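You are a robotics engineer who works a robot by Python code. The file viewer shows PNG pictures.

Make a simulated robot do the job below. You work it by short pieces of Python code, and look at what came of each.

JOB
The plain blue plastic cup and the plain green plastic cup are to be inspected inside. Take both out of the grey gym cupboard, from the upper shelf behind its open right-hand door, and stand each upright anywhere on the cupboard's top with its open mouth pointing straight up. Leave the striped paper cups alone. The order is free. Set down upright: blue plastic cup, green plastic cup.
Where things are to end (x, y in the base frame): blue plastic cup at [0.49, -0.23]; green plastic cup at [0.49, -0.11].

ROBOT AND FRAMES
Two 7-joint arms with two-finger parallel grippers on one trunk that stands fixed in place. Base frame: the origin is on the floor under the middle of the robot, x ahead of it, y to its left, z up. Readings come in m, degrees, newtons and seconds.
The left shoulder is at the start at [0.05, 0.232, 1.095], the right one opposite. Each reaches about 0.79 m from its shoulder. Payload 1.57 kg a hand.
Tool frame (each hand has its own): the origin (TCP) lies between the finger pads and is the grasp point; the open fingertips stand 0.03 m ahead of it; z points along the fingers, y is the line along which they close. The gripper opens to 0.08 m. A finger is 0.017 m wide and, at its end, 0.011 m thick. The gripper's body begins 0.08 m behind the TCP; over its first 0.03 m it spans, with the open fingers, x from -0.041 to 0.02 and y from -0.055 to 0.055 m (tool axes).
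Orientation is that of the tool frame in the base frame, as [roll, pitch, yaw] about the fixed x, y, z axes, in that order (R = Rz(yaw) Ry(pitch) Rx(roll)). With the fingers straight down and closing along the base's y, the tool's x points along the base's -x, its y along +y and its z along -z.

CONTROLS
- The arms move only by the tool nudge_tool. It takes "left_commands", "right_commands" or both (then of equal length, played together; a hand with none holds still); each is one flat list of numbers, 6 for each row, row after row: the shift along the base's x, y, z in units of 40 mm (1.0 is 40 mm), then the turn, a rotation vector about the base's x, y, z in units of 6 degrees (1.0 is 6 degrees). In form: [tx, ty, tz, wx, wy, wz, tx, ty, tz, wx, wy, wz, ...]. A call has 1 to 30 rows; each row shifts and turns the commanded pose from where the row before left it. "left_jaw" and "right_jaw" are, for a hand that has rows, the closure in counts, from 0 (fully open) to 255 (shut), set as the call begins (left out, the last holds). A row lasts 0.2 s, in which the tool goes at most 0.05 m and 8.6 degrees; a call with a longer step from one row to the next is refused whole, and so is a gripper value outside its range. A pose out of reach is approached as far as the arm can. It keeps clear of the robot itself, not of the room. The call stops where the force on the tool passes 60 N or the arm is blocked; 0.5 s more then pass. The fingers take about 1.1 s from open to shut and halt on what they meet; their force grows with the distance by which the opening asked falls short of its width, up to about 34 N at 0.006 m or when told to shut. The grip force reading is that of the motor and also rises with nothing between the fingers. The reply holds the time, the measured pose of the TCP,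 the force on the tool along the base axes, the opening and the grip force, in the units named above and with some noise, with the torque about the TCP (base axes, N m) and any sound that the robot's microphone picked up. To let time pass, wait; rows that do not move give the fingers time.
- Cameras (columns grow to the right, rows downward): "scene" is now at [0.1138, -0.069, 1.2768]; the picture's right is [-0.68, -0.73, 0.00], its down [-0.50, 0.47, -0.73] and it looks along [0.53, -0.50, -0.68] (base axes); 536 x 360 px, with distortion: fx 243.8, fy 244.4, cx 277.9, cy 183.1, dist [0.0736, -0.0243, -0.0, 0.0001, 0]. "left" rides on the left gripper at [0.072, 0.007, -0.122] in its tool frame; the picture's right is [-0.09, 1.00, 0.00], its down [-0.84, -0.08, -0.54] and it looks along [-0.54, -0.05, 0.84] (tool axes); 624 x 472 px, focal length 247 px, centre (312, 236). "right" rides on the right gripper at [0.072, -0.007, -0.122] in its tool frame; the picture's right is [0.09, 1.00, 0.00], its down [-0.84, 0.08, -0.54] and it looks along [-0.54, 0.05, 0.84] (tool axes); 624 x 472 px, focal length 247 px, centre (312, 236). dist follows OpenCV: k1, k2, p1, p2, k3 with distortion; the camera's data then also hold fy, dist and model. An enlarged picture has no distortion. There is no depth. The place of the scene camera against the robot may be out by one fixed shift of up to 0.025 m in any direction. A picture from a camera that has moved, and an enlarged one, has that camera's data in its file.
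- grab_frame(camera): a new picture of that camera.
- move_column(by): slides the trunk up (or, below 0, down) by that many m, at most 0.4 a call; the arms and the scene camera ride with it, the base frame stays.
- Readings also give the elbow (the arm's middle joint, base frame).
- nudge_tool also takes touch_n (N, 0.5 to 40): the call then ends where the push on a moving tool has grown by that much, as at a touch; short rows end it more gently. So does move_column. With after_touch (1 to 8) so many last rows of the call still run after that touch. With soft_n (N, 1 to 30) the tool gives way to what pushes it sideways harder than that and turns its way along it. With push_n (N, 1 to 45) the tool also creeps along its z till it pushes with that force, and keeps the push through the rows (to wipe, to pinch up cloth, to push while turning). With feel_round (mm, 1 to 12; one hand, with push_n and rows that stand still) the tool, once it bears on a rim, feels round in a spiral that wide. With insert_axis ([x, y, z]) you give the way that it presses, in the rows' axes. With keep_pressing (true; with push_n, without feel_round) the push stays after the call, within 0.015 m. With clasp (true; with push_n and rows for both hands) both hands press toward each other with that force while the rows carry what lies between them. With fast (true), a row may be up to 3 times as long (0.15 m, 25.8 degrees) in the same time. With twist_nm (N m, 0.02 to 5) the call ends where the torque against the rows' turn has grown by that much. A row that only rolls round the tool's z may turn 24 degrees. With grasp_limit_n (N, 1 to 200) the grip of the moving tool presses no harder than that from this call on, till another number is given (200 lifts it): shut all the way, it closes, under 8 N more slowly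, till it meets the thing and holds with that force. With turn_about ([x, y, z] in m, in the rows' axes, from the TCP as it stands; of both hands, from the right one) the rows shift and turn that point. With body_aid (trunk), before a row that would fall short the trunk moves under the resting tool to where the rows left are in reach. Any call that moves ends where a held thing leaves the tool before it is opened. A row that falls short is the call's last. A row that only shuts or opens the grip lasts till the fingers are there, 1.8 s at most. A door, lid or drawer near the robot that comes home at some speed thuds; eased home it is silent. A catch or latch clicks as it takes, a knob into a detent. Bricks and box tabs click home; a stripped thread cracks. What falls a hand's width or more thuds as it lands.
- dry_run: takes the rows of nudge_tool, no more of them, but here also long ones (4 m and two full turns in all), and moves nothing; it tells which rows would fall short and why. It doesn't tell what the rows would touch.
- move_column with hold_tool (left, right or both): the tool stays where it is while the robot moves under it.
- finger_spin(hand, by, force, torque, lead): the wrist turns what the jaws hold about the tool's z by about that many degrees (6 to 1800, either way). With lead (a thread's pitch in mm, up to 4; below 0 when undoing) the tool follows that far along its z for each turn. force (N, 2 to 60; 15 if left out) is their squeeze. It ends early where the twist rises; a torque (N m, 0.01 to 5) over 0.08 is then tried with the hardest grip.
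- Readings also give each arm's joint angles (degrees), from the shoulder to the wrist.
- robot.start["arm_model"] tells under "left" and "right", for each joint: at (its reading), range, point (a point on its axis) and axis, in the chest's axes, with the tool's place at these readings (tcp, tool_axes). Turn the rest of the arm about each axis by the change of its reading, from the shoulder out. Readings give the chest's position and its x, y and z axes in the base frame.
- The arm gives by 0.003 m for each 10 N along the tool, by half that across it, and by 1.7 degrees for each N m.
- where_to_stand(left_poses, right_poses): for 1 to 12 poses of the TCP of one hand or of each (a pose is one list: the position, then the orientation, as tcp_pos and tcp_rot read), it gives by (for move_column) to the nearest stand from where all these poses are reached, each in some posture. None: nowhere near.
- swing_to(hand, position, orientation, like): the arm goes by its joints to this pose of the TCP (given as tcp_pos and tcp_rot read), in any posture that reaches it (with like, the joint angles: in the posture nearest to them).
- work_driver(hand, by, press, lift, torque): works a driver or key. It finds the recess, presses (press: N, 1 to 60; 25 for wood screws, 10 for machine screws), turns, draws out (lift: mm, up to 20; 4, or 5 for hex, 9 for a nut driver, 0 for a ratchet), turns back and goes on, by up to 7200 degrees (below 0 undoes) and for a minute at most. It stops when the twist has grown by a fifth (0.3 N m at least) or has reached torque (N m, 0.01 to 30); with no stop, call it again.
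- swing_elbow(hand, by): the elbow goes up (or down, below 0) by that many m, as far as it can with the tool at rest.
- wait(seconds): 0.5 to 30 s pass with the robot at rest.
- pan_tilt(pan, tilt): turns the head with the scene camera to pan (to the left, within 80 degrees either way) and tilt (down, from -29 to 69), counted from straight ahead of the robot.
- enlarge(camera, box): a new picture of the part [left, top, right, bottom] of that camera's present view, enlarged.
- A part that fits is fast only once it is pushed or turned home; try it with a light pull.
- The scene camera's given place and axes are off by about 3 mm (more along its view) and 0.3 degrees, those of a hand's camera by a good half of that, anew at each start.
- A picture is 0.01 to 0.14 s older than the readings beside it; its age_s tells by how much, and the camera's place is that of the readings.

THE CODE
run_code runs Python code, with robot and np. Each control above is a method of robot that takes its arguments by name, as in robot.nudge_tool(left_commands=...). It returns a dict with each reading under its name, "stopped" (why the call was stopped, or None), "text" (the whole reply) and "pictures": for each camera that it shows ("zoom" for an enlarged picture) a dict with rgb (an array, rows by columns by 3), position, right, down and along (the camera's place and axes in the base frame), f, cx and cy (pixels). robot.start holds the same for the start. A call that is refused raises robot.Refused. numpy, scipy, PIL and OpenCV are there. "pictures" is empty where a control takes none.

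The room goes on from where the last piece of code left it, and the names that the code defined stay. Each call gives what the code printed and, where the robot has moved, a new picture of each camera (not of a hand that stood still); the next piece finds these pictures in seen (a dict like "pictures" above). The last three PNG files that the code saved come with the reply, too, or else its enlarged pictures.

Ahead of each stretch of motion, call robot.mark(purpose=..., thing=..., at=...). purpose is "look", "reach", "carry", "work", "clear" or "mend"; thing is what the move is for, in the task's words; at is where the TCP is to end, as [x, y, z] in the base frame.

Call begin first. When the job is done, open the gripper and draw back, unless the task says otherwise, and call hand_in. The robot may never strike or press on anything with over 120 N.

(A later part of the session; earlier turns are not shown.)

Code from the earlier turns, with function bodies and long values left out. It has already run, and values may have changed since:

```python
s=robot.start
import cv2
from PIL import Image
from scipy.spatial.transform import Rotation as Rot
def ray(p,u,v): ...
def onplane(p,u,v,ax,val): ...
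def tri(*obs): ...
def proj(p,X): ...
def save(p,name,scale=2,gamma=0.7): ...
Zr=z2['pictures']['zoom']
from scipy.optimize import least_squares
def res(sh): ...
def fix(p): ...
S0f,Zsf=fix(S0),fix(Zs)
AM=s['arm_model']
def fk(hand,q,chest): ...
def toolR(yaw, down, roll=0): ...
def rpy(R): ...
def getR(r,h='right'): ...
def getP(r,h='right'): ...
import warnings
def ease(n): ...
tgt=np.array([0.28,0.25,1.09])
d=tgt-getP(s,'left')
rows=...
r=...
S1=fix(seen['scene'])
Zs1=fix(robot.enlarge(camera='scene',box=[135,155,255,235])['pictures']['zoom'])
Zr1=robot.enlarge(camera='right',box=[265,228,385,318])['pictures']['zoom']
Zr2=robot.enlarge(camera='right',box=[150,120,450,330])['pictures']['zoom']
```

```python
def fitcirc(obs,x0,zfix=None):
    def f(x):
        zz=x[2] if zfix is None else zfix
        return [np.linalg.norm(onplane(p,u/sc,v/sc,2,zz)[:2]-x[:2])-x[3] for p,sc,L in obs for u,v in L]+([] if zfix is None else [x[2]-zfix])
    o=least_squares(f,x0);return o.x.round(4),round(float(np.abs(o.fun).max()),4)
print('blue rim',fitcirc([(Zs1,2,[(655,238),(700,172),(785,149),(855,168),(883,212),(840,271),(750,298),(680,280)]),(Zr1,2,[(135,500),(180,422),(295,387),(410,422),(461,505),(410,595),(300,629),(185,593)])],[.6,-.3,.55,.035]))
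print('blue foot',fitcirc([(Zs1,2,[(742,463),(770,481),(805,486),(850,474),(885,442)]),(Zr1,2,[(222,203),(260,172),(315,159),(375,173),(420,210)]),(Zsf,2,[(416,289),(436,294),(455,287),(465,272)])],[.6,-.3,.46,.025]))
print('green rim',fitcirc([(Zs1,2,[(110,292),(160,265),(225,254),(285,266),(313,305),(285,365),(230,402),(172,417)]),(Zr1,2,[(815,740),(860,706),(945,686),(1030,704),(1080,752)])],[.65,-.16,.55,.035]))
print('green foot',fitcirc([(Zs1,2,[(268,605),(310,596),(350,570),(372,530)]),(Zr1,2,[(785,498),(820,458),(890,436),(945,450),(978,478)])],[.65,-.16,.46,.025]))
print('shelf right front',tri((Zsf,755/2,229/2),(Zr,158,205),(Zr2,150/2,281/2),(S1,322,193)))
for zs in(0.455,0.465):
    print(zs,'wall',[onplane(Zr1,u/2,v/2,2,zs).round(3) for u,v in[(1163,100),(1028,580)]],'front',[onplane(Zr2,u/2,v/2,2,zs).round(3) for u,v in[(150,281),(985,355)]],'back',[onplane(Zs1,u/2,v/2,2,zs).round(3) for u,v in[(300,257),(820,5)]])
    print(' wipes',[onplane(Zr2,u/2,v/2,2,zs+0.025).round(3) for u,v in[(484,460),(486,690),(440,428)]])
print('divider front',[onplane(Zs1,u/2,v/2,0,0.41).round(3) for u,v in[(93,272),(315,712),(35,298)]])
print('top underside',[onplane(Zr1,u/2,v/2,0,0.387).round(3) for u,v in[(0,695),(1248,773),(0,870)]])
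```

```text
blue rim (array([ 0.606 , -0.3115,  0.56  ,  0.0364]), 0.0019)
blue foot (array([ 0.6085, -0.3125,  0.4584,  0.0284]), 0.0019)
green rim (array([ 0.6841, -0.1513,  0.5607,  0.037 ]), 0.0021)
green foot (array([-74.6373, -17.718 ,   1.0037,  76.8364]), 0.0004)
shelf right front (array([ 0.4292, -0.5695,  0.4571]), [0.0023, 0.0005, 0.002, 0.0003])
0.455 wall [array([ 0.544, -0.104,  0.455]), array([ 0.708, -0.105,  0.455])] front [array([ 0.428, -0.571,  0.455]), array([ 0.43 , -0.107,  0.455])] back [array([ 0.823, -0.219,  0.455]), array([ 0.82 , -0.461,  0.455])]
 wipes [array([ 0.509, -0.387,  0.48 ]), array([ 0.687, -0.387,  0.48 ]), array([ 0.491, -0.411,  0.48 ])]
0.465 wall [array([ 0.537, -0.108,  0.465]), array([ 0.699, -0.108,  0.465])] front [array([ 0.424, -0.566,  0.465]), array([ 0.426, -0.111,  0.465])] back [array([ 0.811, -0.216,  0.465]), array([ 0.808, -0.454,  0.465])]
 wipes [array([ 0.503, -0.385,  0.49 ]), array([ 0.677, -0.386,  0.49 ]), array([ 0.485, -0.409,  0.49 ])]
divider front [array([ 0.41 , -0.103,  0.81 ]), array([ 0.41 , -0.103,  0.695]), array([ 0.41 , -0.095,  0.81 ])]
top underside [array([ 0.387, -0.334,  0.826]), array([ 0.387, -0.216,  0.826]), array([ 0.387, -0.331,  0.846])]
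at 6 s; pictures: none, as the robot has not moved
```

```python
from scipy.interpolate import PchipInterpolator
def mkpath(W,step=0.036,astep=7.5,n=None,ez=0.5):
    # W: waypoints [x,y,z,yaw,down,roll] -> evenly paced smooth list of the same
    W=np.array(W,float)
    def cost(a,b): return max(np.linalg.norm(a[:3]-b[:3])/step,np.degrees((toolR(*a[3:])*toolR(*b[3:]).inv()).magnitude())/astep)
    t=np.r_[0,np.cumsum([cost(a,b) for a,b in zip(W[:-1],W[1:])])]
    f=PchipInterpolator(t,W);tt=np.linspace(0,t[-1],300);D=f(tt)
    c=np.r_[0,np.cumsum([cost(a,b) for a,b in zip(D[:-1],D[1:])])]
    if n is None:n=int(np.ceil(c[-1]))+2
    w=np.ones(n)
    if n>=5: w[0]=w[-1]=ez*0.8;w[1]=w[-2]=0.8
    u=np.r_[0,np.cumsum(w)]/w.sum()
    return f(np.interp(u*c[-1],c,tt))
def rowsof(path,P0=None,Rr0=None):
    Ps=[p[:3] for p in path];Rs=[toolR(*p[3:]) for p in path]
    if P0 is not None:Ps[0]=P0;Rs[0]=Rr0
    o=[]
    for i in range(1,len(path)):
        o+=list((Ps[i]-Ps[i-1])/0.04)+list(np.degrees((Rs[i]*Rs[i-1].inv()).as_rotvec())/6)
    return [float(x) for x in o]
HS=[((0,sy*0.046,zz),0.011 if zz>-0.01 else 0.014,'finger') for sy in(-1,1) for zz in(0.022,0,-0.025,-0.05,-0.07)]
HS+=[((xx,sy*0.045,zz),0.02,'body') for xx in(-0.025,0.008) for sy in(-1,0,1) for zz in(-0.095,-0.125)]
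HS+=[((0,0,zz),0.05,'wrist') for zz in(-0.16,-0.21)]+[((0.08,-0.007,-0.134),0.036,'cam')]
BOX={'top':([0.387,-0.60,0.81],[0.85,0.9,0.848]),'left':([0.39,-0.105,0],[0.85,0.9,0.83]),'rightw':([0.41,-0.59,0],[0.85,-0.568,0.83]),'shelf':([0.428,-0.57,0.44],[0.82,-0.1,0.458]),'wipes':([0.49,-0.50,0.458],[0.70,-0.386,0.503]),'fan':([0.50,-0.62,0.848],[0.75,-0.34,1.3])}
def sdb(X,b):
    lo,hi=map(np.array,b);q=np.maximum(lo-X,X-hi);return np.linalg.norm(np.maximum(q,0))+min(q.max(),0)
def sddoor(X):
    a=np.array([0.39,-0.568]);b=np.array([-0.06,-0.69]);t=np.clip((X[:2]-a)@(b-a)/((b-a)@(b-a)),0,1)
    return np.hypot(np.linalg.norm(X[:2]-a-t*(b-a)),max(0,X[2]-0.826))
def clear(p,cup=None,extra={}):
    R=toolR(*p[3:]);L=[(p[:3]+R.apply(c),rr,nm) for c,rr,nm in HS]
    if cup is not None:
        c=p[:3]+R.apply([0,0,cup]);L+=[(c+[0,0,0.025],0.04,'cup'),(c+[0,0,-0.035],0.036,'cup')]
    o=[(sdb(X,b)-rr,nm,k) for X,rr,nm in L for k,b in {**BOX,**extra}.items()]+[(sddoor(X)-rr,nm,'door') for X,rr,nm in L]
    m=min(o);return round(float(m[0]),3),m[1],m[2]
def ik(q,p,chest,hand='right'):
    q=np.array(q,float);Rt=toolR(*p[3:]).as_matrix();rg=np.array(AM[hand]['range'])
    def err(q):
        P,R,_=fk(hand,q,chest);return np.r_[p[:3]-P,0.3*Rot.from_matrix(Rt@R.T).as_rotvec()]
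    for it in range(12):
        e=err(q)
        if np.linalg.norm(e)<2e-4:break
        J=np.array([(e-err(q+np.eye(7)[i]*0.1))/0.1 for i in range(7)]).T
        q=np.clip(q+J.T@np.linalg.solve(J@J.T+1e-8*np.eye(6),e),rg[:,0],rg[:,1])
    return q,np.linalg.norm(e)
def sim(path,q,chest,cup=None,extra={},every=1):
    for i,p in enumerate(path):
        q,e=ik(q,p,chest);pts=fk('right',q,chest)[2]
        if i%every==0 or i==len(path)-1:print(i,p[:3].round(3),p[3:].round(0),q.round(0),'e%.3f'%e,'el',pts[3].round(2),'wr',pts[5].round(2),clear(p,cup,extra))
    return q
np.set_printoptions(suppress=True,linewidth=200)
chest=np.array(r['chest position']);q0=r['right_joint angles']
P0=getP(r)
pA=mkpath([[*P0,0,90,-180],[0.30,-0.335,0.735,0,72,-110],[0.385,-0.335,0.625,3,42,-38],[0.49,-0.322,0.575,5,25,0]],astep=8)
print(len(pA));qa=sim(pA,q0,chest,every=2)
dr=robot.dry_run(right_commands=rowsof(pA,P0,getR(r)));print({k:v for k,v in dr.items() if k!='pictures'})
```

```text
27
0 [ 0.281 -0.299  0.874] [   0.   90. -180.] [   3.  125.   31.  116.  -43.  100. -140.] e0.000 el [ 0.06 -0.47  1.02] wr [ 0.28 -0.3   1.08] (0.095, 'finger', 'top')
2 [ 0.282 -0.306  0.854] [   0.   88. -171.] [   6.  122.   27.  120.  -47.   97. -131.] e0.000 el [ 0.05 -0.48  1.01] wr [ 0.28 -0.31  1.06] (0.086, 'finger', 'top')
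4 [ 0.284 -0.317  0.822] [   0.   85. -156.] [  11.  118.   19.  126.  -53.   92. -116.] e0.000 el [ 0.04 -0.49  0.99] wr [ 0.27 -0.32  1.03] (0.072, 'finger', 'top')
6 [ 0.288 -0.326  0.792] [   0.   81. -141.] [ 18. 113.  10. 132. -61.  88. -99.] e0.000 el [ 0.03 -0.5   0.96] wr [ 0.26 -0.33  1.  ] (0.06, 'finger', 'top')
8 [ 0.293 -0.332  0.763] [   0.   77. -126.] [ 28. 108.  -4. 136. -69.  85. -83.] e0.000 el [ 0.02 -0.51  0.94] wr [ 0.25 -0.33  0.97] (0.048, 'body', 'top')
10 [ 0.3   -0.335  0.737] [   0.   72. -111.] [ 36. 110. -18. 141. -77.  76. -68.] e0.000 el [ 0.01 -0.51  0.93] wr [ 0.24 -0.33  0.94] (0.048, 'body', 'top')
12 [ 0.308 -0.335  0.712] [  0.  67. -96.] [ 37. 112. -28. 144. -87.  65. -51.] e0.005 el [ 0.   -0.51  0.94] wr [ 0.23 -0.34  0.91] (0.052, 'finger', 'top')
14 [ 0.322 -0.335  0.689] [  1.  61. -82.] [  37.  113.  -37.  144. -100.   56.  -31.] e0.027 el [ 0.   -0.51  0.94] wr [ 0.23 -0.35  0.88] (0.052, 'body', 'top')
16 [ 0.34  -0.335  0.666] [  1.  55. -67.] [  37.  110.  -46.  144. -118.   49.   -9.] e0.033 el [ 0.01 -0.51  0.92] wr [ 0.23 -0.35  0.84] (0.056, 'body', 'top')
18 [ 0.362 -0.335  0.645] [  2.  48. -52.] [  38.  105.  -56.  144. -138.   45.   14.] e0.018 el [ 0.02 -0.52  0.9 ] wr [ 0.23 -0.35  0.8 ] (0.056, 'cam', 'top')
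20 [ 0.386 -0.335  0.624] [  3.  42. -38.] [  40.   99.  -66.  142. -157.   42.   37.] e0.000 el [ 0.04 -0.52  0.87] wr [ 0.23 -0.34  0.76] (0.047, 'cam', 'top')
22 [ 0.419 -0.332  0.605] [  4.  35. -23.] [  43.   92.  -74.  136. -164.   41.   60.] e0.053 el [ 0.06 -0.53  0.84] wr [ 0.25 -0.34  0.73] (0.044, 'cam', 'top')
24 [ 0.462 -0.326  0.586] [ 5. 29. -9.] [  28.   82.  -61.  128. -164.   41.   79.] e0.123 el [ 0.09 -0.52  0.8 ] wr [ 0.27 -0.33  0.69] (0.055, 'cam', 'top')
26 [ 0.49  -0.322  0.575] [ 5. 25.  0.] [  -8.   54.  -11.  119. -164.   36.   45.] e0.041 el [ 0.04 -0.47  0.67] wr [ 0.3  -0.34  0.66] (0.055, 'finger', 'wipes')
{'stopped': None, 'text': 'right hand would fall short: row 12, 13, 14, 15, 17, 24, 25, 26 (row 12: joint 4 at its end (1 is at the shoulder); short by 0.004 m and 2.0 degrees; another posture of the arm reaches the last pose; with body_aid the robot looks for a place from which the rows are in reach)', 'right hand would fall short': 'row 12, 13, 14, 15, 17, 24, 25, 26 (row 12: joint 4 at its end (1 is at the shoulder); short by 0.004 m and 2.0 degrees; another posture of the arm reaches the last pose; with body_aid the robot looks for a place from which the rows are in reach)'}
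at 6 s; pictures: scene
```

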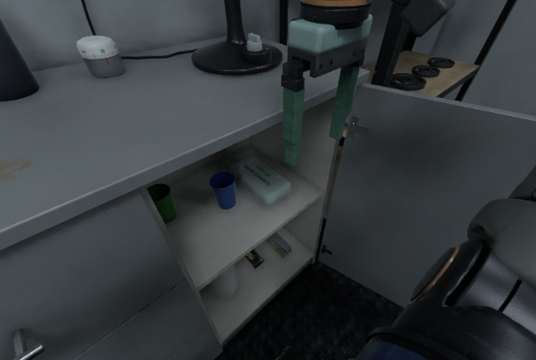

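```python
DN=38
pA=mkpath([[*P0,0,90,-180],[0.31,-0.345,0.735,25,74,-92],[0.385,-0.345,0.62,35,52,-25],[0.525,-0.355,0.565,28,DN,0]],astep=8)
print(len(pA));qa=sim(pA,q0,chest,every=2)
pB=mkpath([pA[-1],[0.607,-0.312,0.52,28,DN,0]]);qb=sim(pB,qa,chest,every=2)
pC=mkpath([pB[-1],[0.59,-0.312,0.55,28,DN,0],[0.42,-0.30,0.575,42,DN,0],[0.315,-0.28,0.69,58,DN,0],[0.315,-0.265,0.87,58,DN,0],[0.39,-0.25,0.955,50,DN,0],[0.49,-0.23,0.93,40,DN,0]],step=0.042)
print(len(pC));qc=sim(pC,qb,chest,cup=0,every=2)
full=np.vstack([pA[::2],pA[-1:],pB[-1:],pC[2::2],pC[-1:]]);print(len(full))
dr=robot.dry_run(right_commands=rowsof(full[:31],P0,getR(r)));print(dr['text'])
```

```text
24
0 [ 0.281 -0.299  0.874] [   0.   90. -180.] [   3.  125.   31.  116.  -43.  100. -140.] e0.000 el [ 0.06 -0.47  1.02] wr [ 0.28 -0.3   1.08] (0.095, 'finger', 'top')
2 [ 0.282 -0.309  0.853] [   4.   88. -167.] [   6.  122.   27.  120.  -47.   97. -132.] e0.000 el [ 0.05 -0.48  1.01] wr [ 0.28 -0.31  1.06] (0.086, 'finger', 'top')
4 [ 0.287 -0.324  0.819] [  11.   85. -145.] [  12.  115.   18.  125.  -54.   93. -117.] e0.000 el [ 0.04 -0.49  0.98] wr [ 0.27 -0.33  1.03] (0.069, 'finger', 'top')
6 [ 0.295 -0.336  0.787] [  17.   81. -124.] [  20.  108.    6.  129.  -63.   91. -102.] e0.000 el [ 0.04 -0.51  0.94] wr [ 0.26 -0.35  0.99] (0.052, 'body', 'top')
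8 [ 0.304 -0.343  0.755] [  22.   77. -104.] [ 38. 103. -16. 132. -70.  87. -89.] e0.000 el [ 0.03 -0.52  0.91] wr [ 0.26 -0.36  0.96] (0.035, 'body', 'top')
10 [ 0.313 -0.345  0.725] [ 26.  73. -86.] [ 41. 108. -29. 134. -73.  73. -79.] e0.000 el [ 0.01 -0.51  0.92] wr [ 0.26 -0.37  0.93] (0.03, 'body', 'top')
12 [ 0.326 -0.345  0.696] [ 29.  68. -69.] [ 41. 110. -38. 134. -77.  60. -67.] e0.000 el [ 0.   -0.51  0.92] wr [ 0.26 -0.38  0.89] (0.029, 'body', 'top')
14 [ 0.342 -0.345  0.668] [ 32.  62. -52.] [ 39. 110. -46. 133. -80.  48. -56.] e0.000 el [ 0.01 -0.51  0.92] wr [ 0.26 -0.4   0.85] (0.034, 'body', 'top')
16 [ 0.364 -0.345  0.64 ] [ 34.  56. -36.] [ 37. 106. -52. 129. -82.  38. -46.] e0.000 el [ 0.02 -0.52  0.91] wr [ 0.27 -0.41  0.82] (0.04, 'cam', 'top')
18 [ 0.395 -0.345  0.613] [ 35.  50. -21.] [ 34. 100. -55. 123. -84.  30. -37.] e0.000 el [ 0.04 -0.52  0.88] wr [ 0.29 -0.42  0.77] (0.025, 'cam', 'top')
20 [ 0.453 -0.349  0.588] [ 32.  44. -10.] [ 34.  88. -55. 112. -87.  26. -26.] e0.000 el [ 0.07 -0.52  0.83] wr [ 0.33 -0.43  0.73] (0.037, 'cam', 'top')
22 [ 0.512 -0.354  0.569] [29. 39. -2.] [ 35.  77. -54. 100. -90.  24. -20.] e0.000 el [ 0.11 -0.51  0.78] wr [ 0.37 -0.43  0.7 ] (0.042, 'finger', 'wipes')
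23 [ 0.525 -0.355  0.565] [28. 38.  0.] [ 36.  74. -54.  97. -90.  24. -19.] e0.000 el [ 0.12 -0.51  0.77] wr [ 0.38 -0.43  0.69] (0.037, 'finger', 'wipes')
0 [ 0.525 -0.355  0.565] [28. 38.  0.] [ 36.  74. -54.  97. -90.  24. -19.] e0.000 el [ 0.12 -0.51  0.77] wr [ 0.38 -0.43  0.69] (0.037, 'finger', 'wipes')
2 [ 0.554 -0.34   0.549] [28. 38.  0.] [ 39.  66. -55.  90. -94.  26. -18.] e0.000 el [ 0.14 -0.49  0.75] wr [ 0.41 -0.42  0.68] (0.024, 'finger', 'wipes')
4 [ 0.597 -0.317  0.525] [28. 38.  0.] [ 43.  55. -56.  79. -96.  28. -21.] e0.000 el [ 0.18 -0.46  0.72] wr [ 0.45 -0.39  0.65] (0.025, 'finger', 'wipes')
5 [ 0.607 -0.312  0.52 ] [28. 38.  0.] [ 44.  53. -56.  76. -96.  28. -23.] e0.000 el [ 0.19 -0.45  0.71] wr [ 0.46 -0.39  0.65] (0.026, 'finger', 'wipes')
22
0 [ 0.607 -0.312  0.52 ] [28. 38.  0.] [ 44.  53. -56.  76. -96.  28. -23.] e0.000 el [ 0.19 -0.45  0.71] wr [ 0.46 -0.39  0.65] (-0.009, 'cup', 'shelf')
2 [ 0.578 -0.312  0.555] [28. 38.  0.] [  43.   61.  -56.   88. -101.   29.  -12.] e0.000 el [ 0.17 -0.48  0.74] wr [ 0.43 -0.39  0.68] (0.026, 'cup', 'shelf')
4 [ 0.498 -0.307  0.564] [34. 38.  0.] [ 35.  75. -56. 105. -95.  23. -15.] e0.000 el [ 0.11 -0.51  0.78] wr [ 0.36 -0.4   0.69] (0.035, 'cup', 'shelf')
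6 [ 0.419 -0.3    0.575] [42. 38.  0.] [ 27.  90. -56. 117. -70.  15. -41.] e0.000 el [ 0.07 -0.53  0.83] wr [ 0.3  -0.41  0.7 ] (0.047, 'cup', 'shelf')
8 [ 0.353 -0.29   0.62 ] [52. 38.  0.] [ 32. 104. -62. 128. -36.  20. -76.] e0.000 el [ 0.03 -0.52  0.9 ] wr [ 0.25 -0.42  0.75] (0.051, 'cam', 'top')
10 [ 0.315 -0.28   0.688] [58. 38.  0.] [ 40. 117. -60. 134. -28.  32. -78.] e0.000 el [-0.02 -0.5   0.94] wr [ 0.23 -0.42  0.82] (0.071, 'body', 'top')
12 [ 0.315 -0.273  0.768] [58. 38.  0.] [ 43. 123. -45. 135. -23.  42. -67.] e0.000 el [-0.04 -0.49  0.96] wr [ 0.23 -0.41  0.9 ] (0.034, 'cup', 'top')
14 [ 0.315 -0.267  0.849] [58. 38.  0.] [ 43. 126. -29. 129. -17.  52. -56.] e0.000 el [-0.05 -0.47  0.98] wr [ 0.23 -0.41  0.98] (0.013, 'finger', 'top')
16 [ 0.339 -0.259  0.922] [55. 38.  0.] [ 32. 128.  -9. 119. -13.  57. -47.] e0.000 el [-0.03 -0.47  1.01] wr [ 0.25 -0.39  1.05] (0.026, 'cup', 'top')
18 [ 0.408 -0.246  0.955] [48. 38.  0.] [ 13. 134.   6. 108. -11.  51. -42.] e0.000 el [ 0.02 -0.44  1.05] wr [ 0.3  -0.37  1.08] (0.036, 'cup', 'top')
20 [ 0.476 -0.233  0.938] [41. 38.  0.] [ -2. 141.  12. 103.  -9.  40. -39.] e0.000 el [ 0.08 -0.41  1.07] wr [ 0.35 -0.34  1.07] (0.019, 'cup', 'top')
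21 [ 0.49 -0.23  0.93] [40. 38.  0.] [ -5. 142.  12. 102.  -9.  37. -39.] e0.000 el [ 0.09 -0.41  1.08] wr [ 0.36 -0.34  1.06] (0.011, 'cup', 'top')
25
every row is in reach
at 6 s; pictures: scene
```

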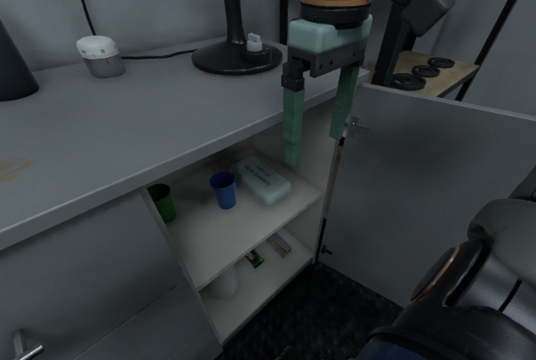

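```python
im=cv2.resize((255*(S1['rgb']/255.)**0.6).astype(np.uint8),None,fx=2,fy=2,interpolation=cv2.INTER_CUBIC)
im=cv2.copyMakeBorder(im,200,0,0,0,cv2.BORDER_CONSTANT)
for c,rr,nm in HS:
    X=P0+getR(r).apply(c);uv=proj(S1,X)[0];d=(X-S1['position'])@S1['along']
    cv2.circle(im,(int(uv[0]*2),int(uv[1]*2+200)),int(2*244*rr/d),(255,255,0),1)
Image.fromarray(im).save('a.png')
pA=mkpath([[*P0,0,90,-180],[0.292,-0.35,0.735,25,74,-92],[0.37,-0.35,0.605,35,51,-27],[0.525,-0.355,0.565,28,DN,0]],astep=8)
print(len(pA));qa=sim(pA,q0,chest,every=2)
print(robot.dry_run(right_commands=rowsof(pA,P0,getR(r)))['text'])
```

```text
24
0 [ 0.281 -0.299  0.874] [   0.   90. -180.] [   3.  125.   31.  116.  -43.  100. -140.] e0.000 el [ 0.06 -0.47  1.02] wr [ 0.28 -0.3   1.08] (0.095, 'finger', 'top')
2 [ 0.282 -0.31   0.854] [   4.   88. -166.] [   6.  122.   27.  120.  -47.   97. -132.] e0.000 el [ 0.05 -0.48  1.01] wr [ 0.28 -0.31  1.06] (0.087, 'finger', 'top')
4 [ 0.283 -0.327  0.822] [  11.   85. -145.] [  13.  115.   17.  125.  -54.   95. -117.] e0.000 el [ 0.04 -0.5   0.97] wr [ 0.26 -0.33  1.03] (0.073, 'finger', 'top')
6 [ 0.286 -0.34   0.789] [  17.   81. -124.] [  26.  105.    3.  130.  -63.   95. -101.] e0.000 el [ 0.03 -0.52  0.92] wr [ 0.25 -0.35  1.  ] (0.06, 'body', 'top')
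8 [ 0.289 -0.348  0.756] [  22.   77. -104.] [ 46. 107. -24. 134. -68.  85. -91.] e0.000 el [ 0.01 -0.51  0.91] wr [ 0.25 -0.37  0.96] (0.049, 'body', 'top')
10 [ 0.294 -0.35   0.723] [ 26.  72. -86.] [ 48. 113. -37. 137. -71.  70. -81.] e0.000 el [-0.02 -0.51  0.93] wr [ 0.24 -0.38  0.92] (0.049, 'body', 'top')
12 [ 0.306 -0.35   0.688] [ 30.  67. -68.] [ 47. 115. -48. 138. -76.  56. -71.] e0.000 el [-0.02 -0.5   0.93] wr [ 0.23 -0.39  0.88] (0.051, 'body', 'top')
14 [ 0.325 -0.35   0.653] [ 33.  61. -51.] [ 45. 113. -57. 135. -81.  43. -60.] e0.000 el [-0.01 -0.51  0.92] wr [ 0.24 -0.41  0.84] (0.057, 'body', 'top')
16 [ 0.351 -0.35   0.621] [ 35.  55. -36.] [ 42. 108. -63. 130. -83.  32. -50.] e0.000 el [ 0.01 -0.52  0.9 ] wr [ 0.25 -0.42  0.79] (0.063, 'cam', 'top')
18 [ 0.387 -0.35   0.596] [ 35.  49. -22.] [ 41. 100. -66. 123. -83.  25. -41.] e0.000 el [ 0.03 -0.52  0.88] wr [ 0.27 -0.43  0.75] (0.046, 'cam', 'top')
20 [ 0.45  -0.352  0.578] [ 32.  43. -10.] [ 41.  89. -65. 111. -85.  22. -29.] e0.000 el [ 0.07 -0.52  0.83] wr [ 0.32 -0.43  0.72] (0.048, 'cam', 'top')
22 [ 0.511 -0.355  0.567] [29. 39. -2.] [ 43.  78. -64. 100. -88.  22. -20.] e0.000 el [ 0.11 -0.51  0.79] wr [ 0.37 -0.43  0.7 ] (0.04, 'finger', 'wipes')
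23 [ 0.525 -0.355  0.565] [28. 38. -0.] [ 43.  75. -64.  97. -88.  21. -19.] e0.000 el [ 0.12 -0.51  0.78] wr [ 0.38 -0.43  0.69] (0.037, 'finger', 'wipes')
every row is in reach
at 6 s; pictures: scene, a.png
```

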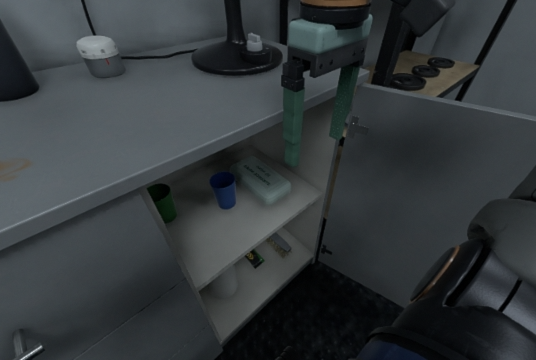

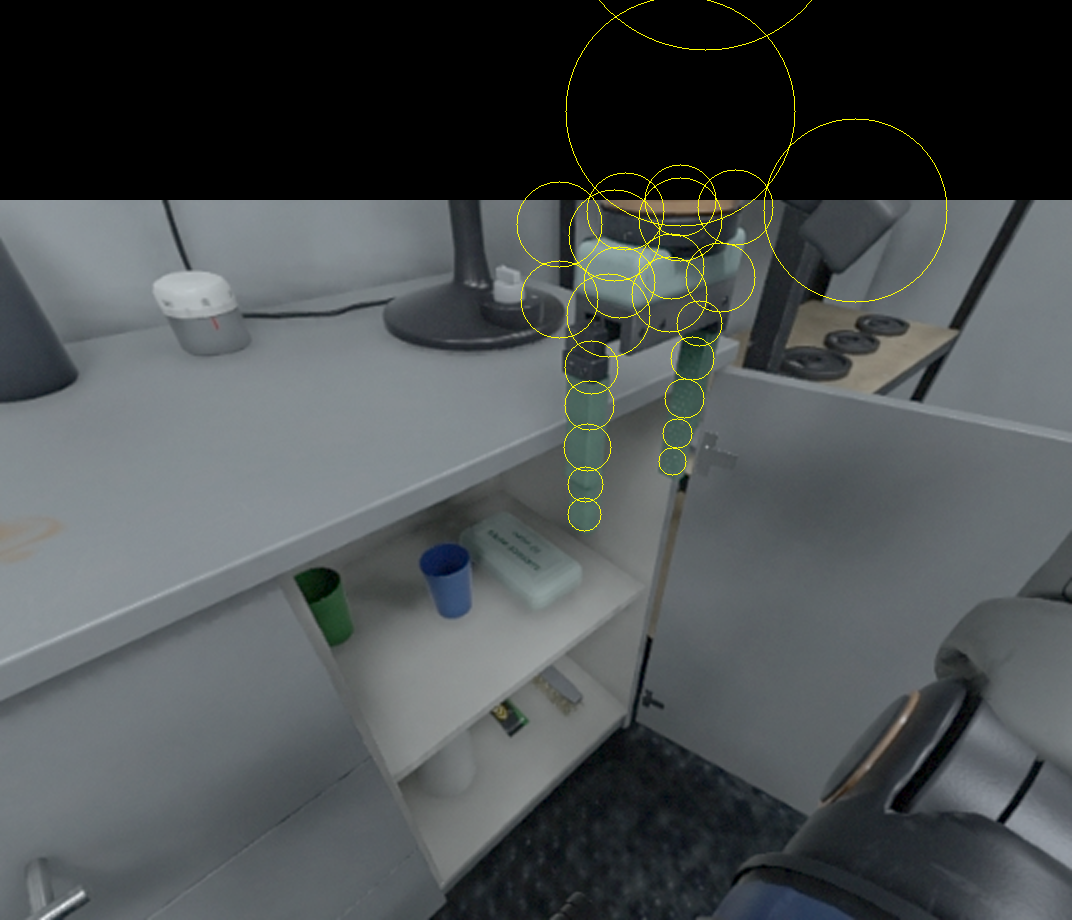

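```python
def show(r):
    print({k:r[k] for k in r if k.startswith('right') or k in('stopped','clock','chest position') or 'sound' in k})
robot.mark(purpose='reach',thing='blue plastic cup',at=pA[-1][:3].tolist())
r=robot.nudge_tool(right_commands=rowsof(pA,P0,getR(r)),right_jaw=0);print(r['text'])
```

```text
clock: 11.2
left_tcp_pos: [0.2809, 0.2468, 0.8412]
left_tcp_rot: [-180.0, 0.0, -179.9]
left_force: [0.6, 0.1, 0.2]
left_ft_torque: [0.03, -0.02, -0.05]
left_width: 0.0798
left_grip_force: 0.1
left_joint angles: [123.3, 62.6, -80.1, 123.5, 126.9, -112.4, 70.0]
left_elbow: [0.1768, 0.4851, 0.9285]
right_tcp_pos: [0.5248, -0.3557, 0.5635]
right_tcp_rot: [-179.6, -52.1, 27.5]
right_force: [-0.3, 0.6, -0.2]
right_ft_torque: [0.02, 0.03, 0.0]
right_width: 0.08
right_grip_force: 0.0
right_joint angles: [40.7, 75.1, -60.6, 97.0, -88.9, 21.8, -18.2]
right_elbow: [0.1186, -0.5108, 0.78]
right joints allow a turn about the tool's z of: [190.0, -150.0]
trunk travel left (down, up): [-0.013, 0.429]
chest position: [-0.0003, 0.0013, 0.8447]
chest axes: [[1.0, 0.0, 0.0], [0.0, 1.0, 0.0], [0.0, 0.0, 1.0]]
head pan, tilt: [-43.1, 43.1]
at 11 s; pictures: scene, right
```

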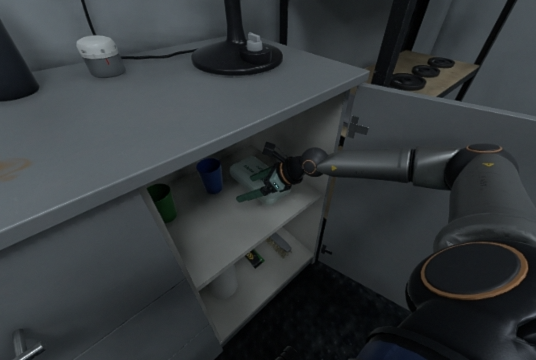

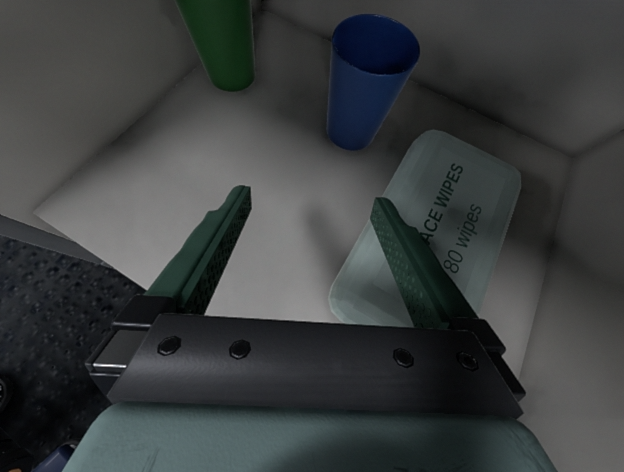

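```python
S2=fix(seen['scene']);R2=seen['right']
Zs2=fix(robot.enlarge(camera='scene',box=[135,145,270,235])['pictures']['zoom'])
Zr3=robot.enlarge(camera='right',box=[165,0,435,190])['pictures']['zoom']
save(Zs2,'a.png',2,0.55);save(Zr3,'b.png',2,0.55);save(robot.grab_frame(camera='right')['pictures']['right'],'c.png',2,0.55)
```

```text
at 11 s; pictures: a.png, b.png, c.png
```

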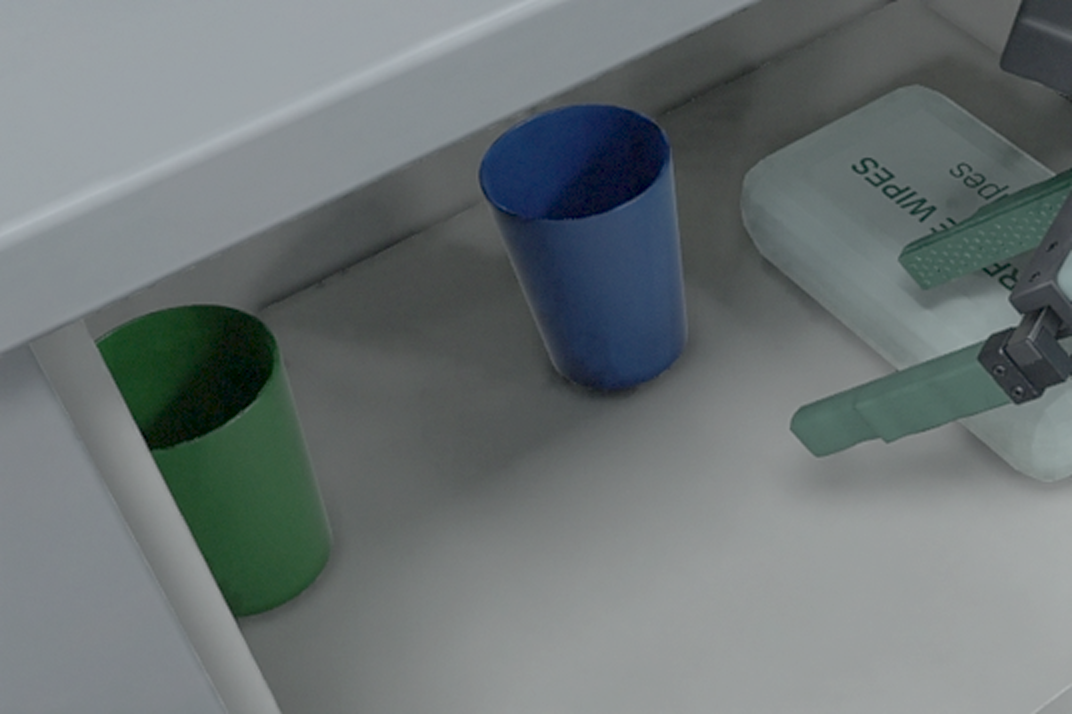

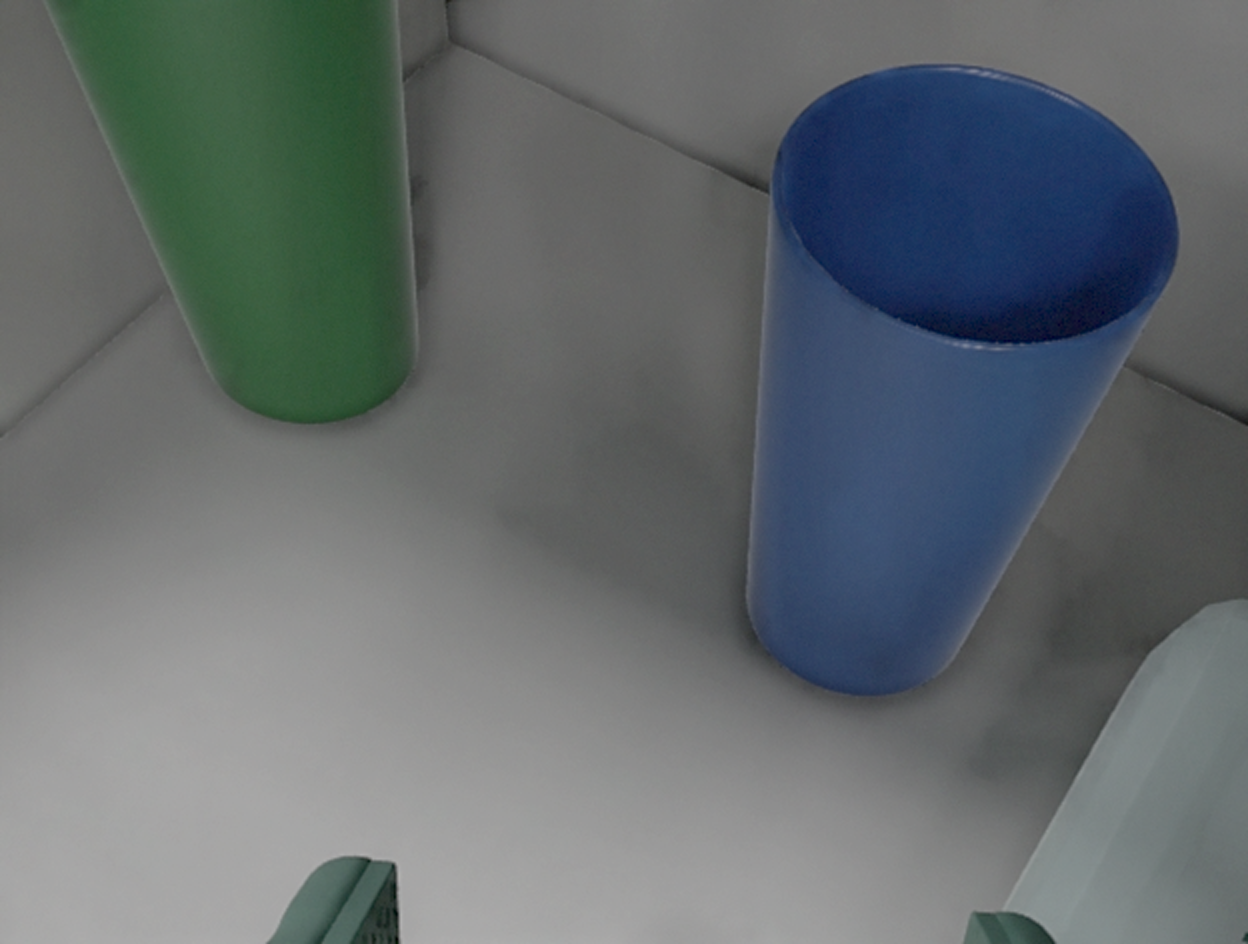

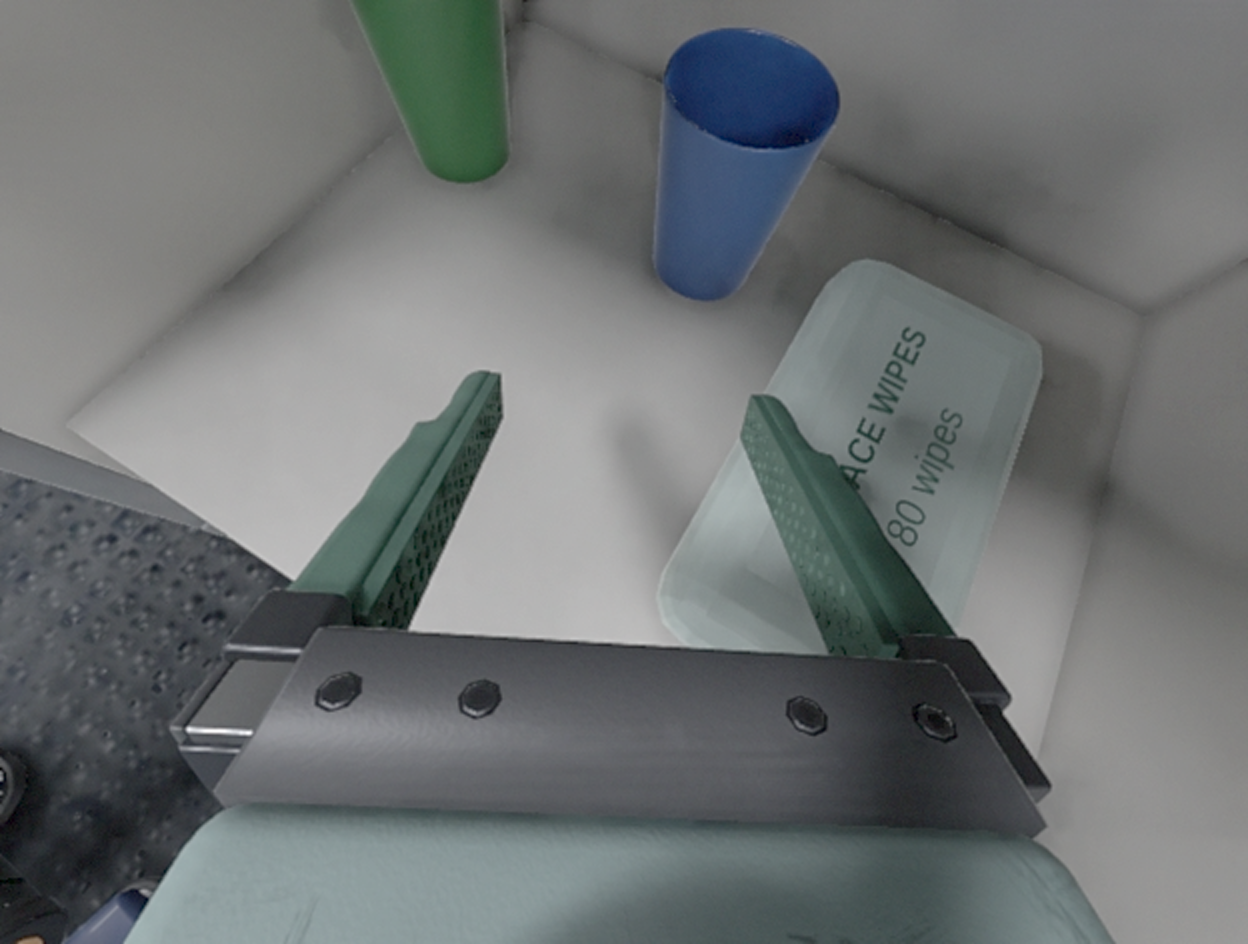

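```python
brS=(Zs2,2,[(480,178),(515,128),(590,104),(650,120),(671,155),(640,197),(555,221),(500,209)])
brR=(Zr3,2,[(772,185),(815,102),(935,64),(1060,92),(1150,163),(1179,240),(1130,315),(1000,349),(880,314),(800,245)])
bfS=(Zs2,2,[(557,370),(580,386),(612,391),(655,378),(685,345)])
bfR=(Zr3,2,[(750,620),(790,672),(865,696),(920,686),(955,655)])
print('blue rim',fitcirc([brS,brR],[.68,-.3,.56,.036]),fitcirc([brR],[.68,-.3,.56,.036],0.56))
print('blue foot',fitcirc([bfS,bfR],[.68,-.3,.458,.028]),fitcirc([bfR],[.68,-.3,.458,.028],0.458))
gfR=(Zr3,2,[(215,380),(255,412),(315,424),(375,408),(415,370)])
gfR1=(Zr1,2,[(785,498),(820,458),(890,436),(945,450),(978,478)])
print('green foot',fitcirc([gfR,gfR1],[.684,-.151,.458,.028]),fitcirc([gfR],[.684,-.151,.458,.028],0.458))
print('wall',[onplane(Zr3,u/2,v/2,2,0.458).round(4) for u,v in[(0,437),(160,295),(405,80),(450,42)]],onplane(R2,68/2,425/2,2,0.458).round(4))
print('shelf corner',tri((R2,68/2,425/2),(Zr2,985/2,355/2)))
print('wipes text S',tri((R2,913/2,335/2),(Zs2,865/2,165/2),(Zr2,406/2,688/2)))
```

```text
blue rim (array([ 0.69  , -0.3169,  0.5616,  0.0361]), 0.0007) (array([ 0.6926, -0.3162,  0.56  ,  0.0364]), 0.0005)
blue foot (array([ 0.691 , -0.3167,  0.462 ,  0.0283]), 0.0004) (array([ 0.6953, -0.3154,  0.458 ,  0.0293]), 0.0001)
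green foot (array([ 0.6813, -0.1523,  0.4642,  0.0289]), 0.0018) (array([ 0.6877, -0.1467,  0.458 ,  0.0292]), 0.0002)
wall [array([ 0.6139, -0.102 ,  0.458 ]), array([ 0.6781, -0.1016,  0.458 ]), array([ 0.7943, -0.1015,  0.458 ]), array([ 0.818, -0.102,  0.458])] [ 0.4296 -0.1045  0.458 ]
shelf corner (array([ 0.4291, -0.1079,  0.4596]), [0.0015, 0.0015])
wipes text S (array([ 0.6589, -0.4301,  0.5152]), [0.0017, 0.0004, 0.002])
at 11 s; pictures: none, as the robot has not moved
```

```python
BOX['wipes']=([0.49,-0.50,0.458],[0.70,-0.386,0.517]);BOX['shelf']=([0.428,-0.57,0.44],[0.82,-0.1,0.461])
def back(c,yaw,d,z): return [c[0]-d*np.cos(np.radians(yaw)),c[1]-d*np.sin(np.radians(yaw)),z]
blue=np.array([0.690,-0.3168])
cur=pA[-1]
pB=mkpath([cur,[*back(blue,22,0.062,0.548),22,DN,0]],step=0.03)
q=sim(pB,r['right_joint angles'],chest,every=2)
pB2=mkpath([pB[-1],[*back(blue,22,0,0.522),22,DN,0]],step=0.02);sim(pB2,q,chest,every=2)
dr=robot.dry_run(right_commands=rowsof(np.vstack([pB,pB2[1:]])));print(dr['text'])
if 'every row' in dr['text']:
    robot.mark(purpose='reach',thing='blue plastic cup',at=pB2[-1][:3].tolist())
    r=robot.nudge_tool(right_commands=rowsof(pB));cur=pB[-1];show(r)
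    R3=robot.grab_frame(camera='right')['pictures']['right'];save(R3,'a.png',2,0.55)
```

```text
0 [ 0.525 -0.355  0.565] [28. 38. -0.] [ 41.  75. -61.  97. -89.  22. -19.] e0.000 el [ 0.12 -0.51  0.78] wr [ 0.38 -0.43  0.69] (0.023, 'finger', 'wipes')
2 [ 0.554 -0.351  0.56 ] [26. 38. -0.] [ 44.  69. -61.  91. -93.  25. -15.] e0.000 el [ 0.14 -0.5   0.76] wr [ 0.41 -0.42  0.69] (0.019, 'finger', 'wipes')
4 [ 0.603 -0.344  0.553] [24. 38. -0.] [ 48.  59. -61.  80. -98.  28. -14.] e0.000 el [ 0.18 -0.48  0.74] wr [ 0.45 -0.41  0.68] (0.012, 'finger', 'wipes')
6 [ 0.633 -0.34   0.548] [22. 38.  0.] [ 51.  53. -61.  72. -98.  29. -14.] e0.000 el [ 0.2  -0.46  0.73] wr [ 0.48 -0.4   0.68] (0.009, 'finger', 'wipes')
0 [ 0.633 -0.34   0.548] [22. 38.  0.] [ 51.  53. -61.  72. -98.  29. -14.] e0.000 el [ 0.2  -0.46  0.73] wr [ 0.48 -0.4   0.68] (0.009, 'finger', 'wipes')
2 [ 0.648 -0.334  0.541] [22. 38.  0.] [ 52.  49. -61.  67. -97.  29. -18.] e0.000 el [ 0.22 -0.44  0.73] wr [ 0.49 -0.4   0.67] (0.008, 'finger', 'wipes')
4 [ 0.674 -0.323  0.529] [22. 38.  0.] [ 55.  42. -60.  56. -94.  29. -25.] e0.000 el [ 0.24 -0.41  0.72] wr [ 0.52 -0.39  0.66] (0.013, 'finger', 'wipes')
6 [ 0.69  -0.317  0.522] [22. 38.  0.] [ 56.  37. -59.  49. -91.  30. -31.] e0.000 el [ 0.26 -0.39  0.72] wr [ 0.54 -0.38  0.65] (0.014, 'finger', 'wipes')
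every row is in reach
{'stopped': None, 'clock': 13.0, 'right_tcp_pos': [0.6316, -0.3395, 0.5486], 'right_tcp_rot': [-179.7, -52.2, 21.5], 'right_force': [-0.2, -0.1, 0.2], 'right_ft_torque': [-0.01, -0.01, -0.01], 'right_width': 0.08, 'right_grip_force': 0.0, 'right_joint angles': [52.6, 54.2, -63.8, 73.4, -98.7, 27.4, -12.3], 'right_elbow': [0.2054, -0.4617, 0.7383], "right joints allow a turn about the tool's z of": [190.0, -160.0], 'chest position': [0.0001, -0.0004, 0.8435]}
at 13 s; pictures: scene, right, a.png
```

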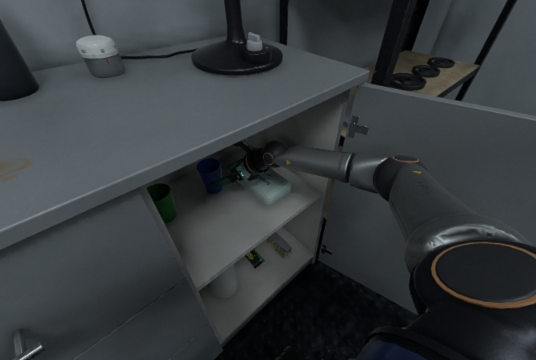

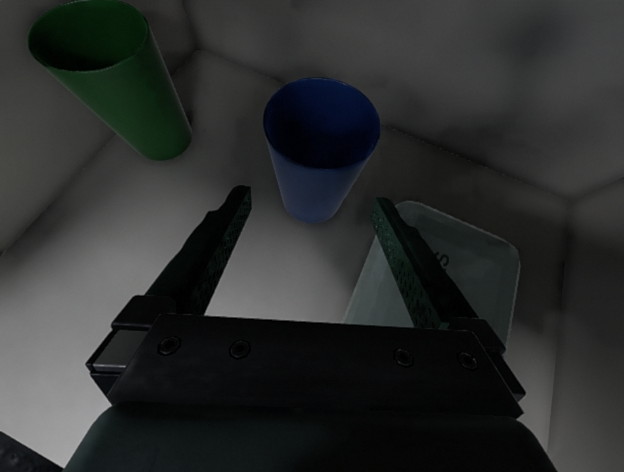

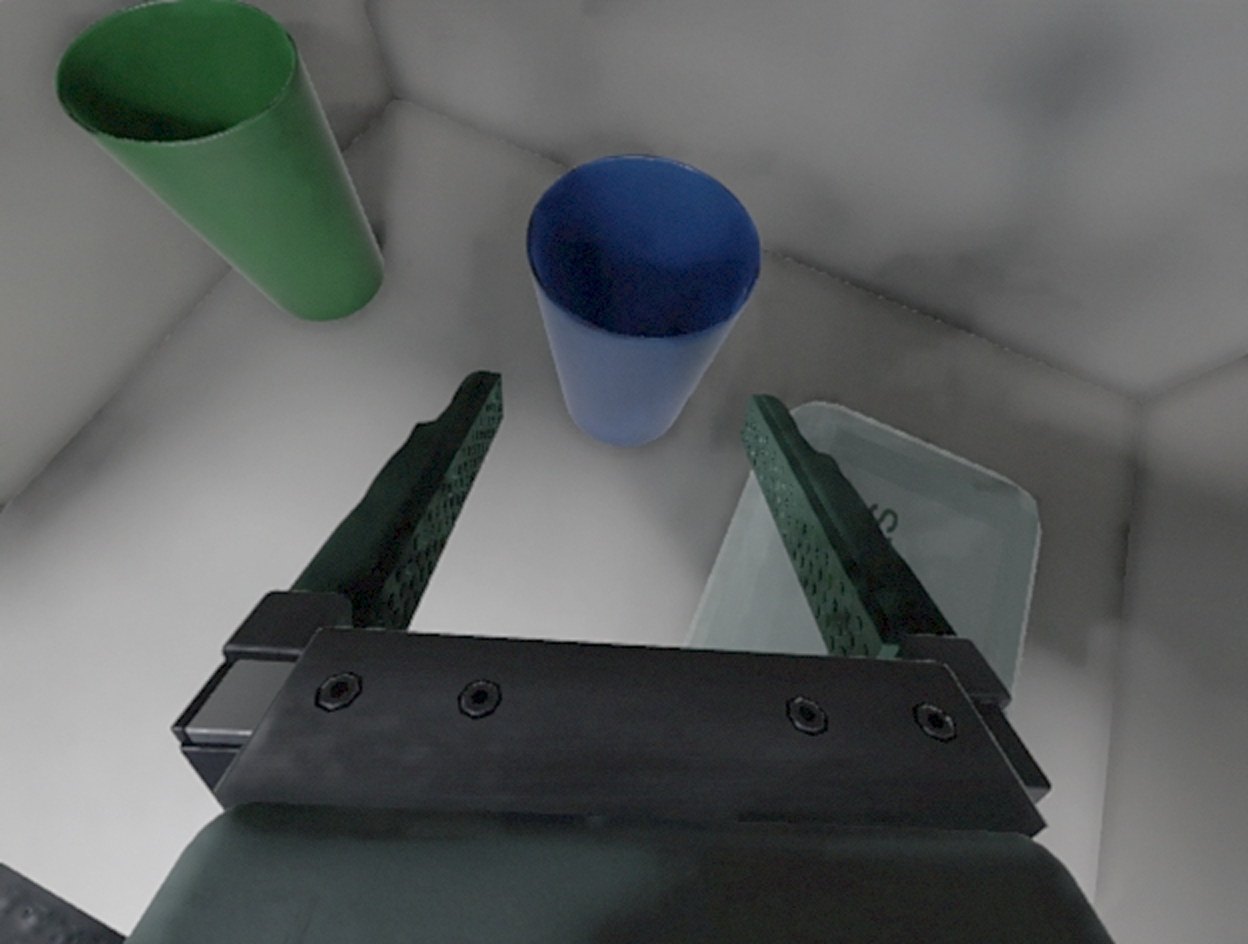

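```python
br3=(R3,2,[(527,240),(555,181),(635,155),(715,179),(761,255),(725,320),(650,338),(570,312)])
print('blue',fitcirc([br3,brR,brS],[.69,-.317,.56,.036]),fitcirc([br3],[.69,-.317,.56,.036],0.5616))
gr3=(R3,2,[(56,80),(80,35),(130,5),(255,6),(298,55),(270,110),(220,135),(165,143),(90,128)])
grS=(Zs1,2,[(110,292),(160,265),(225,254),(285,266),(313,305),(285,365),(230,402),(172,417)])
print('green',fitcirc([gr3,grS],[.684,-.15,.56,.036]),fitcirc([gr3],[.684,-.15,.56,.036],0.5616))
print('gfoot',fitcirc([(R3,2,[(283,308),(300,318),(325,321),(360,310),(383,278)])],[.684,-.15,.46,.028],0.4615))
print('wall',[onplane(R3,u/2,v/2,2,0.4615).round(4) for u,v in[(0,510),(228,272),(395,98)]],[onplane(Zr3,u/2,v/2,2,0.4615).round(4) for u,v in[(0,437),(160,295),(450,42)]])
print('corner',tri((R3,395/2,98/2),(Zr3,450/2,42/2)))
P=getP(r);Rt=getR(r)
print('tips',proj(R3,[P+Rt.apply([0.0085,sy*0.04,0.03]) for sy in(-1,1)])*2)
```

```text
blue (array([ 0.6919, -0.317 ,  0.5606,  0.0362]), 0.0015) (array([ 0.6921, -0.3174,  0.5616,  0.0358]), 0.0005)
green (array([ 0.6851, -0.1513,  0.5608,  0.0364]), 0.0006) (array([ 0.6845, -0.1526,  0.5616,  0.0362]), 0.0006)
gfoot (array([ 0.6843, -0.1517,  0.4615,  0.0274]), 0.0001)
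wall [array([ 0.5232, -0.1067,  0.4615]), array([ 0.6633, -0.1067,  0.4615]), array([ 0.8126, -0.1068,  0.4615])] [array([ 0.6119, -0.106 ,  0.4615]), array([ 0.6751, -0.1056,  0.4615]), array([ 0.813 , -0.106 ,  0.4615])]
corner (array([ 0.8131, -0.106 ,  0.4612]), [0.0003, 0.0003])
tips [[505.21280619 370.28889766]
 [746.27169212 391.36380357]]
at 13 s; pictures: none, as the robot has not moved
```

```python
blue=np.array([0.6915,-0.3172])
pB2=mkpath([cur,[*blue,0.523,22,DN,0]],step=0.022)
robot.mark(purpose='reach',thing='blue plastic cup',at=pB2[-1][:3].tolist())
r=robot.nudge_tool(right_commands=rowsof(pB2));cur=pB2[-1];show(r)
R4=robot.grab_frame(camera='right')['pictures']['right']
def mask(p,col):
    a=cv2.GaussianBlur(p['rgb'].astype(float),(5,5),0)+2
    if col=='blue': return (a[...,2]>1.5*a[...,0])&(a[...,2]>1.3*a[...,1])
    return (a[...,1]>1.4*a[...,0])&(a[...,1]>1.4*a[...,2])
m=mask(R4,'blue');vv,uu=np.nonzero(m);exp=proj(R4,[*blue,0.555])[0];print(np.median(uu),np.median(vv),exp,m.sum())
save(R4,'a.png',2,0.55)
if r['stopped'] is None and abs(np.median(uu)-exp[0])<15 and abs(np.median(vv)-exp[1])<30:
    r=robot.nudge_tool(right_commands=[0]*6,right_jaw=255,grasp_limit_n=12);show(r)
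    R5=robot.grab_frame(camera='right')['pictures']['right'];save(R5,'b.png',2,0.55)
```

```text
{'stopped': None, 'clock': 14.6, 'right_tcp_pos': [0.6908, -0.3157, 0.5229], 'right_tcp_rot': [-179.7, -52.2, 21.6], 'right_force': [-0.6, 0.6, -0.2], 'right_ft_torque': [-0.02, 0.01, 0.01], 'right_width': 0.08, 'right_grip_force': 0.0, 'right_joint angles': [56.6, 37.4, -61.4, 49.2, -90.7, 28.8, -29.4], 'right_elbow': [0.2613, -0.3949, 0.7181], "right joints allow a turn about the tool's z of": [200.0, -140.0], 'chest position': [0.0001, -0.0004, 0.8435]}
323.0 199.0 [322.26409238 198.01687895] 20180
{'stopped': None, 'clock': 16.0, 'right_tcp_pos': [0.6909, -0.3156, 0.5231], 'right_tcp_rot': [-179.8, -52.2, 21.6], 'right_force': [0.2, 0.8, 1.1], 'right_mean force': [0.01, -0.14, 0.07], 'right_ft_torque': [-0.01, -0.01, -0.02], 'right_width': 0.0679, 'right_grip_force': 10.2, 'right_joint angles': [56.6, 37.4, -61.5, 49.2, -90.7, 28.8, -29.4], 'right_elbow': [0.2613, -0.3949, 0.7181], "right joints allow a turn about the tool's z of": [200.0, -140.0], 'chest position': [0.0001, -0.0004, 0.8435]}
at 16 s; pictures: scene, right, a.png, b.png
```

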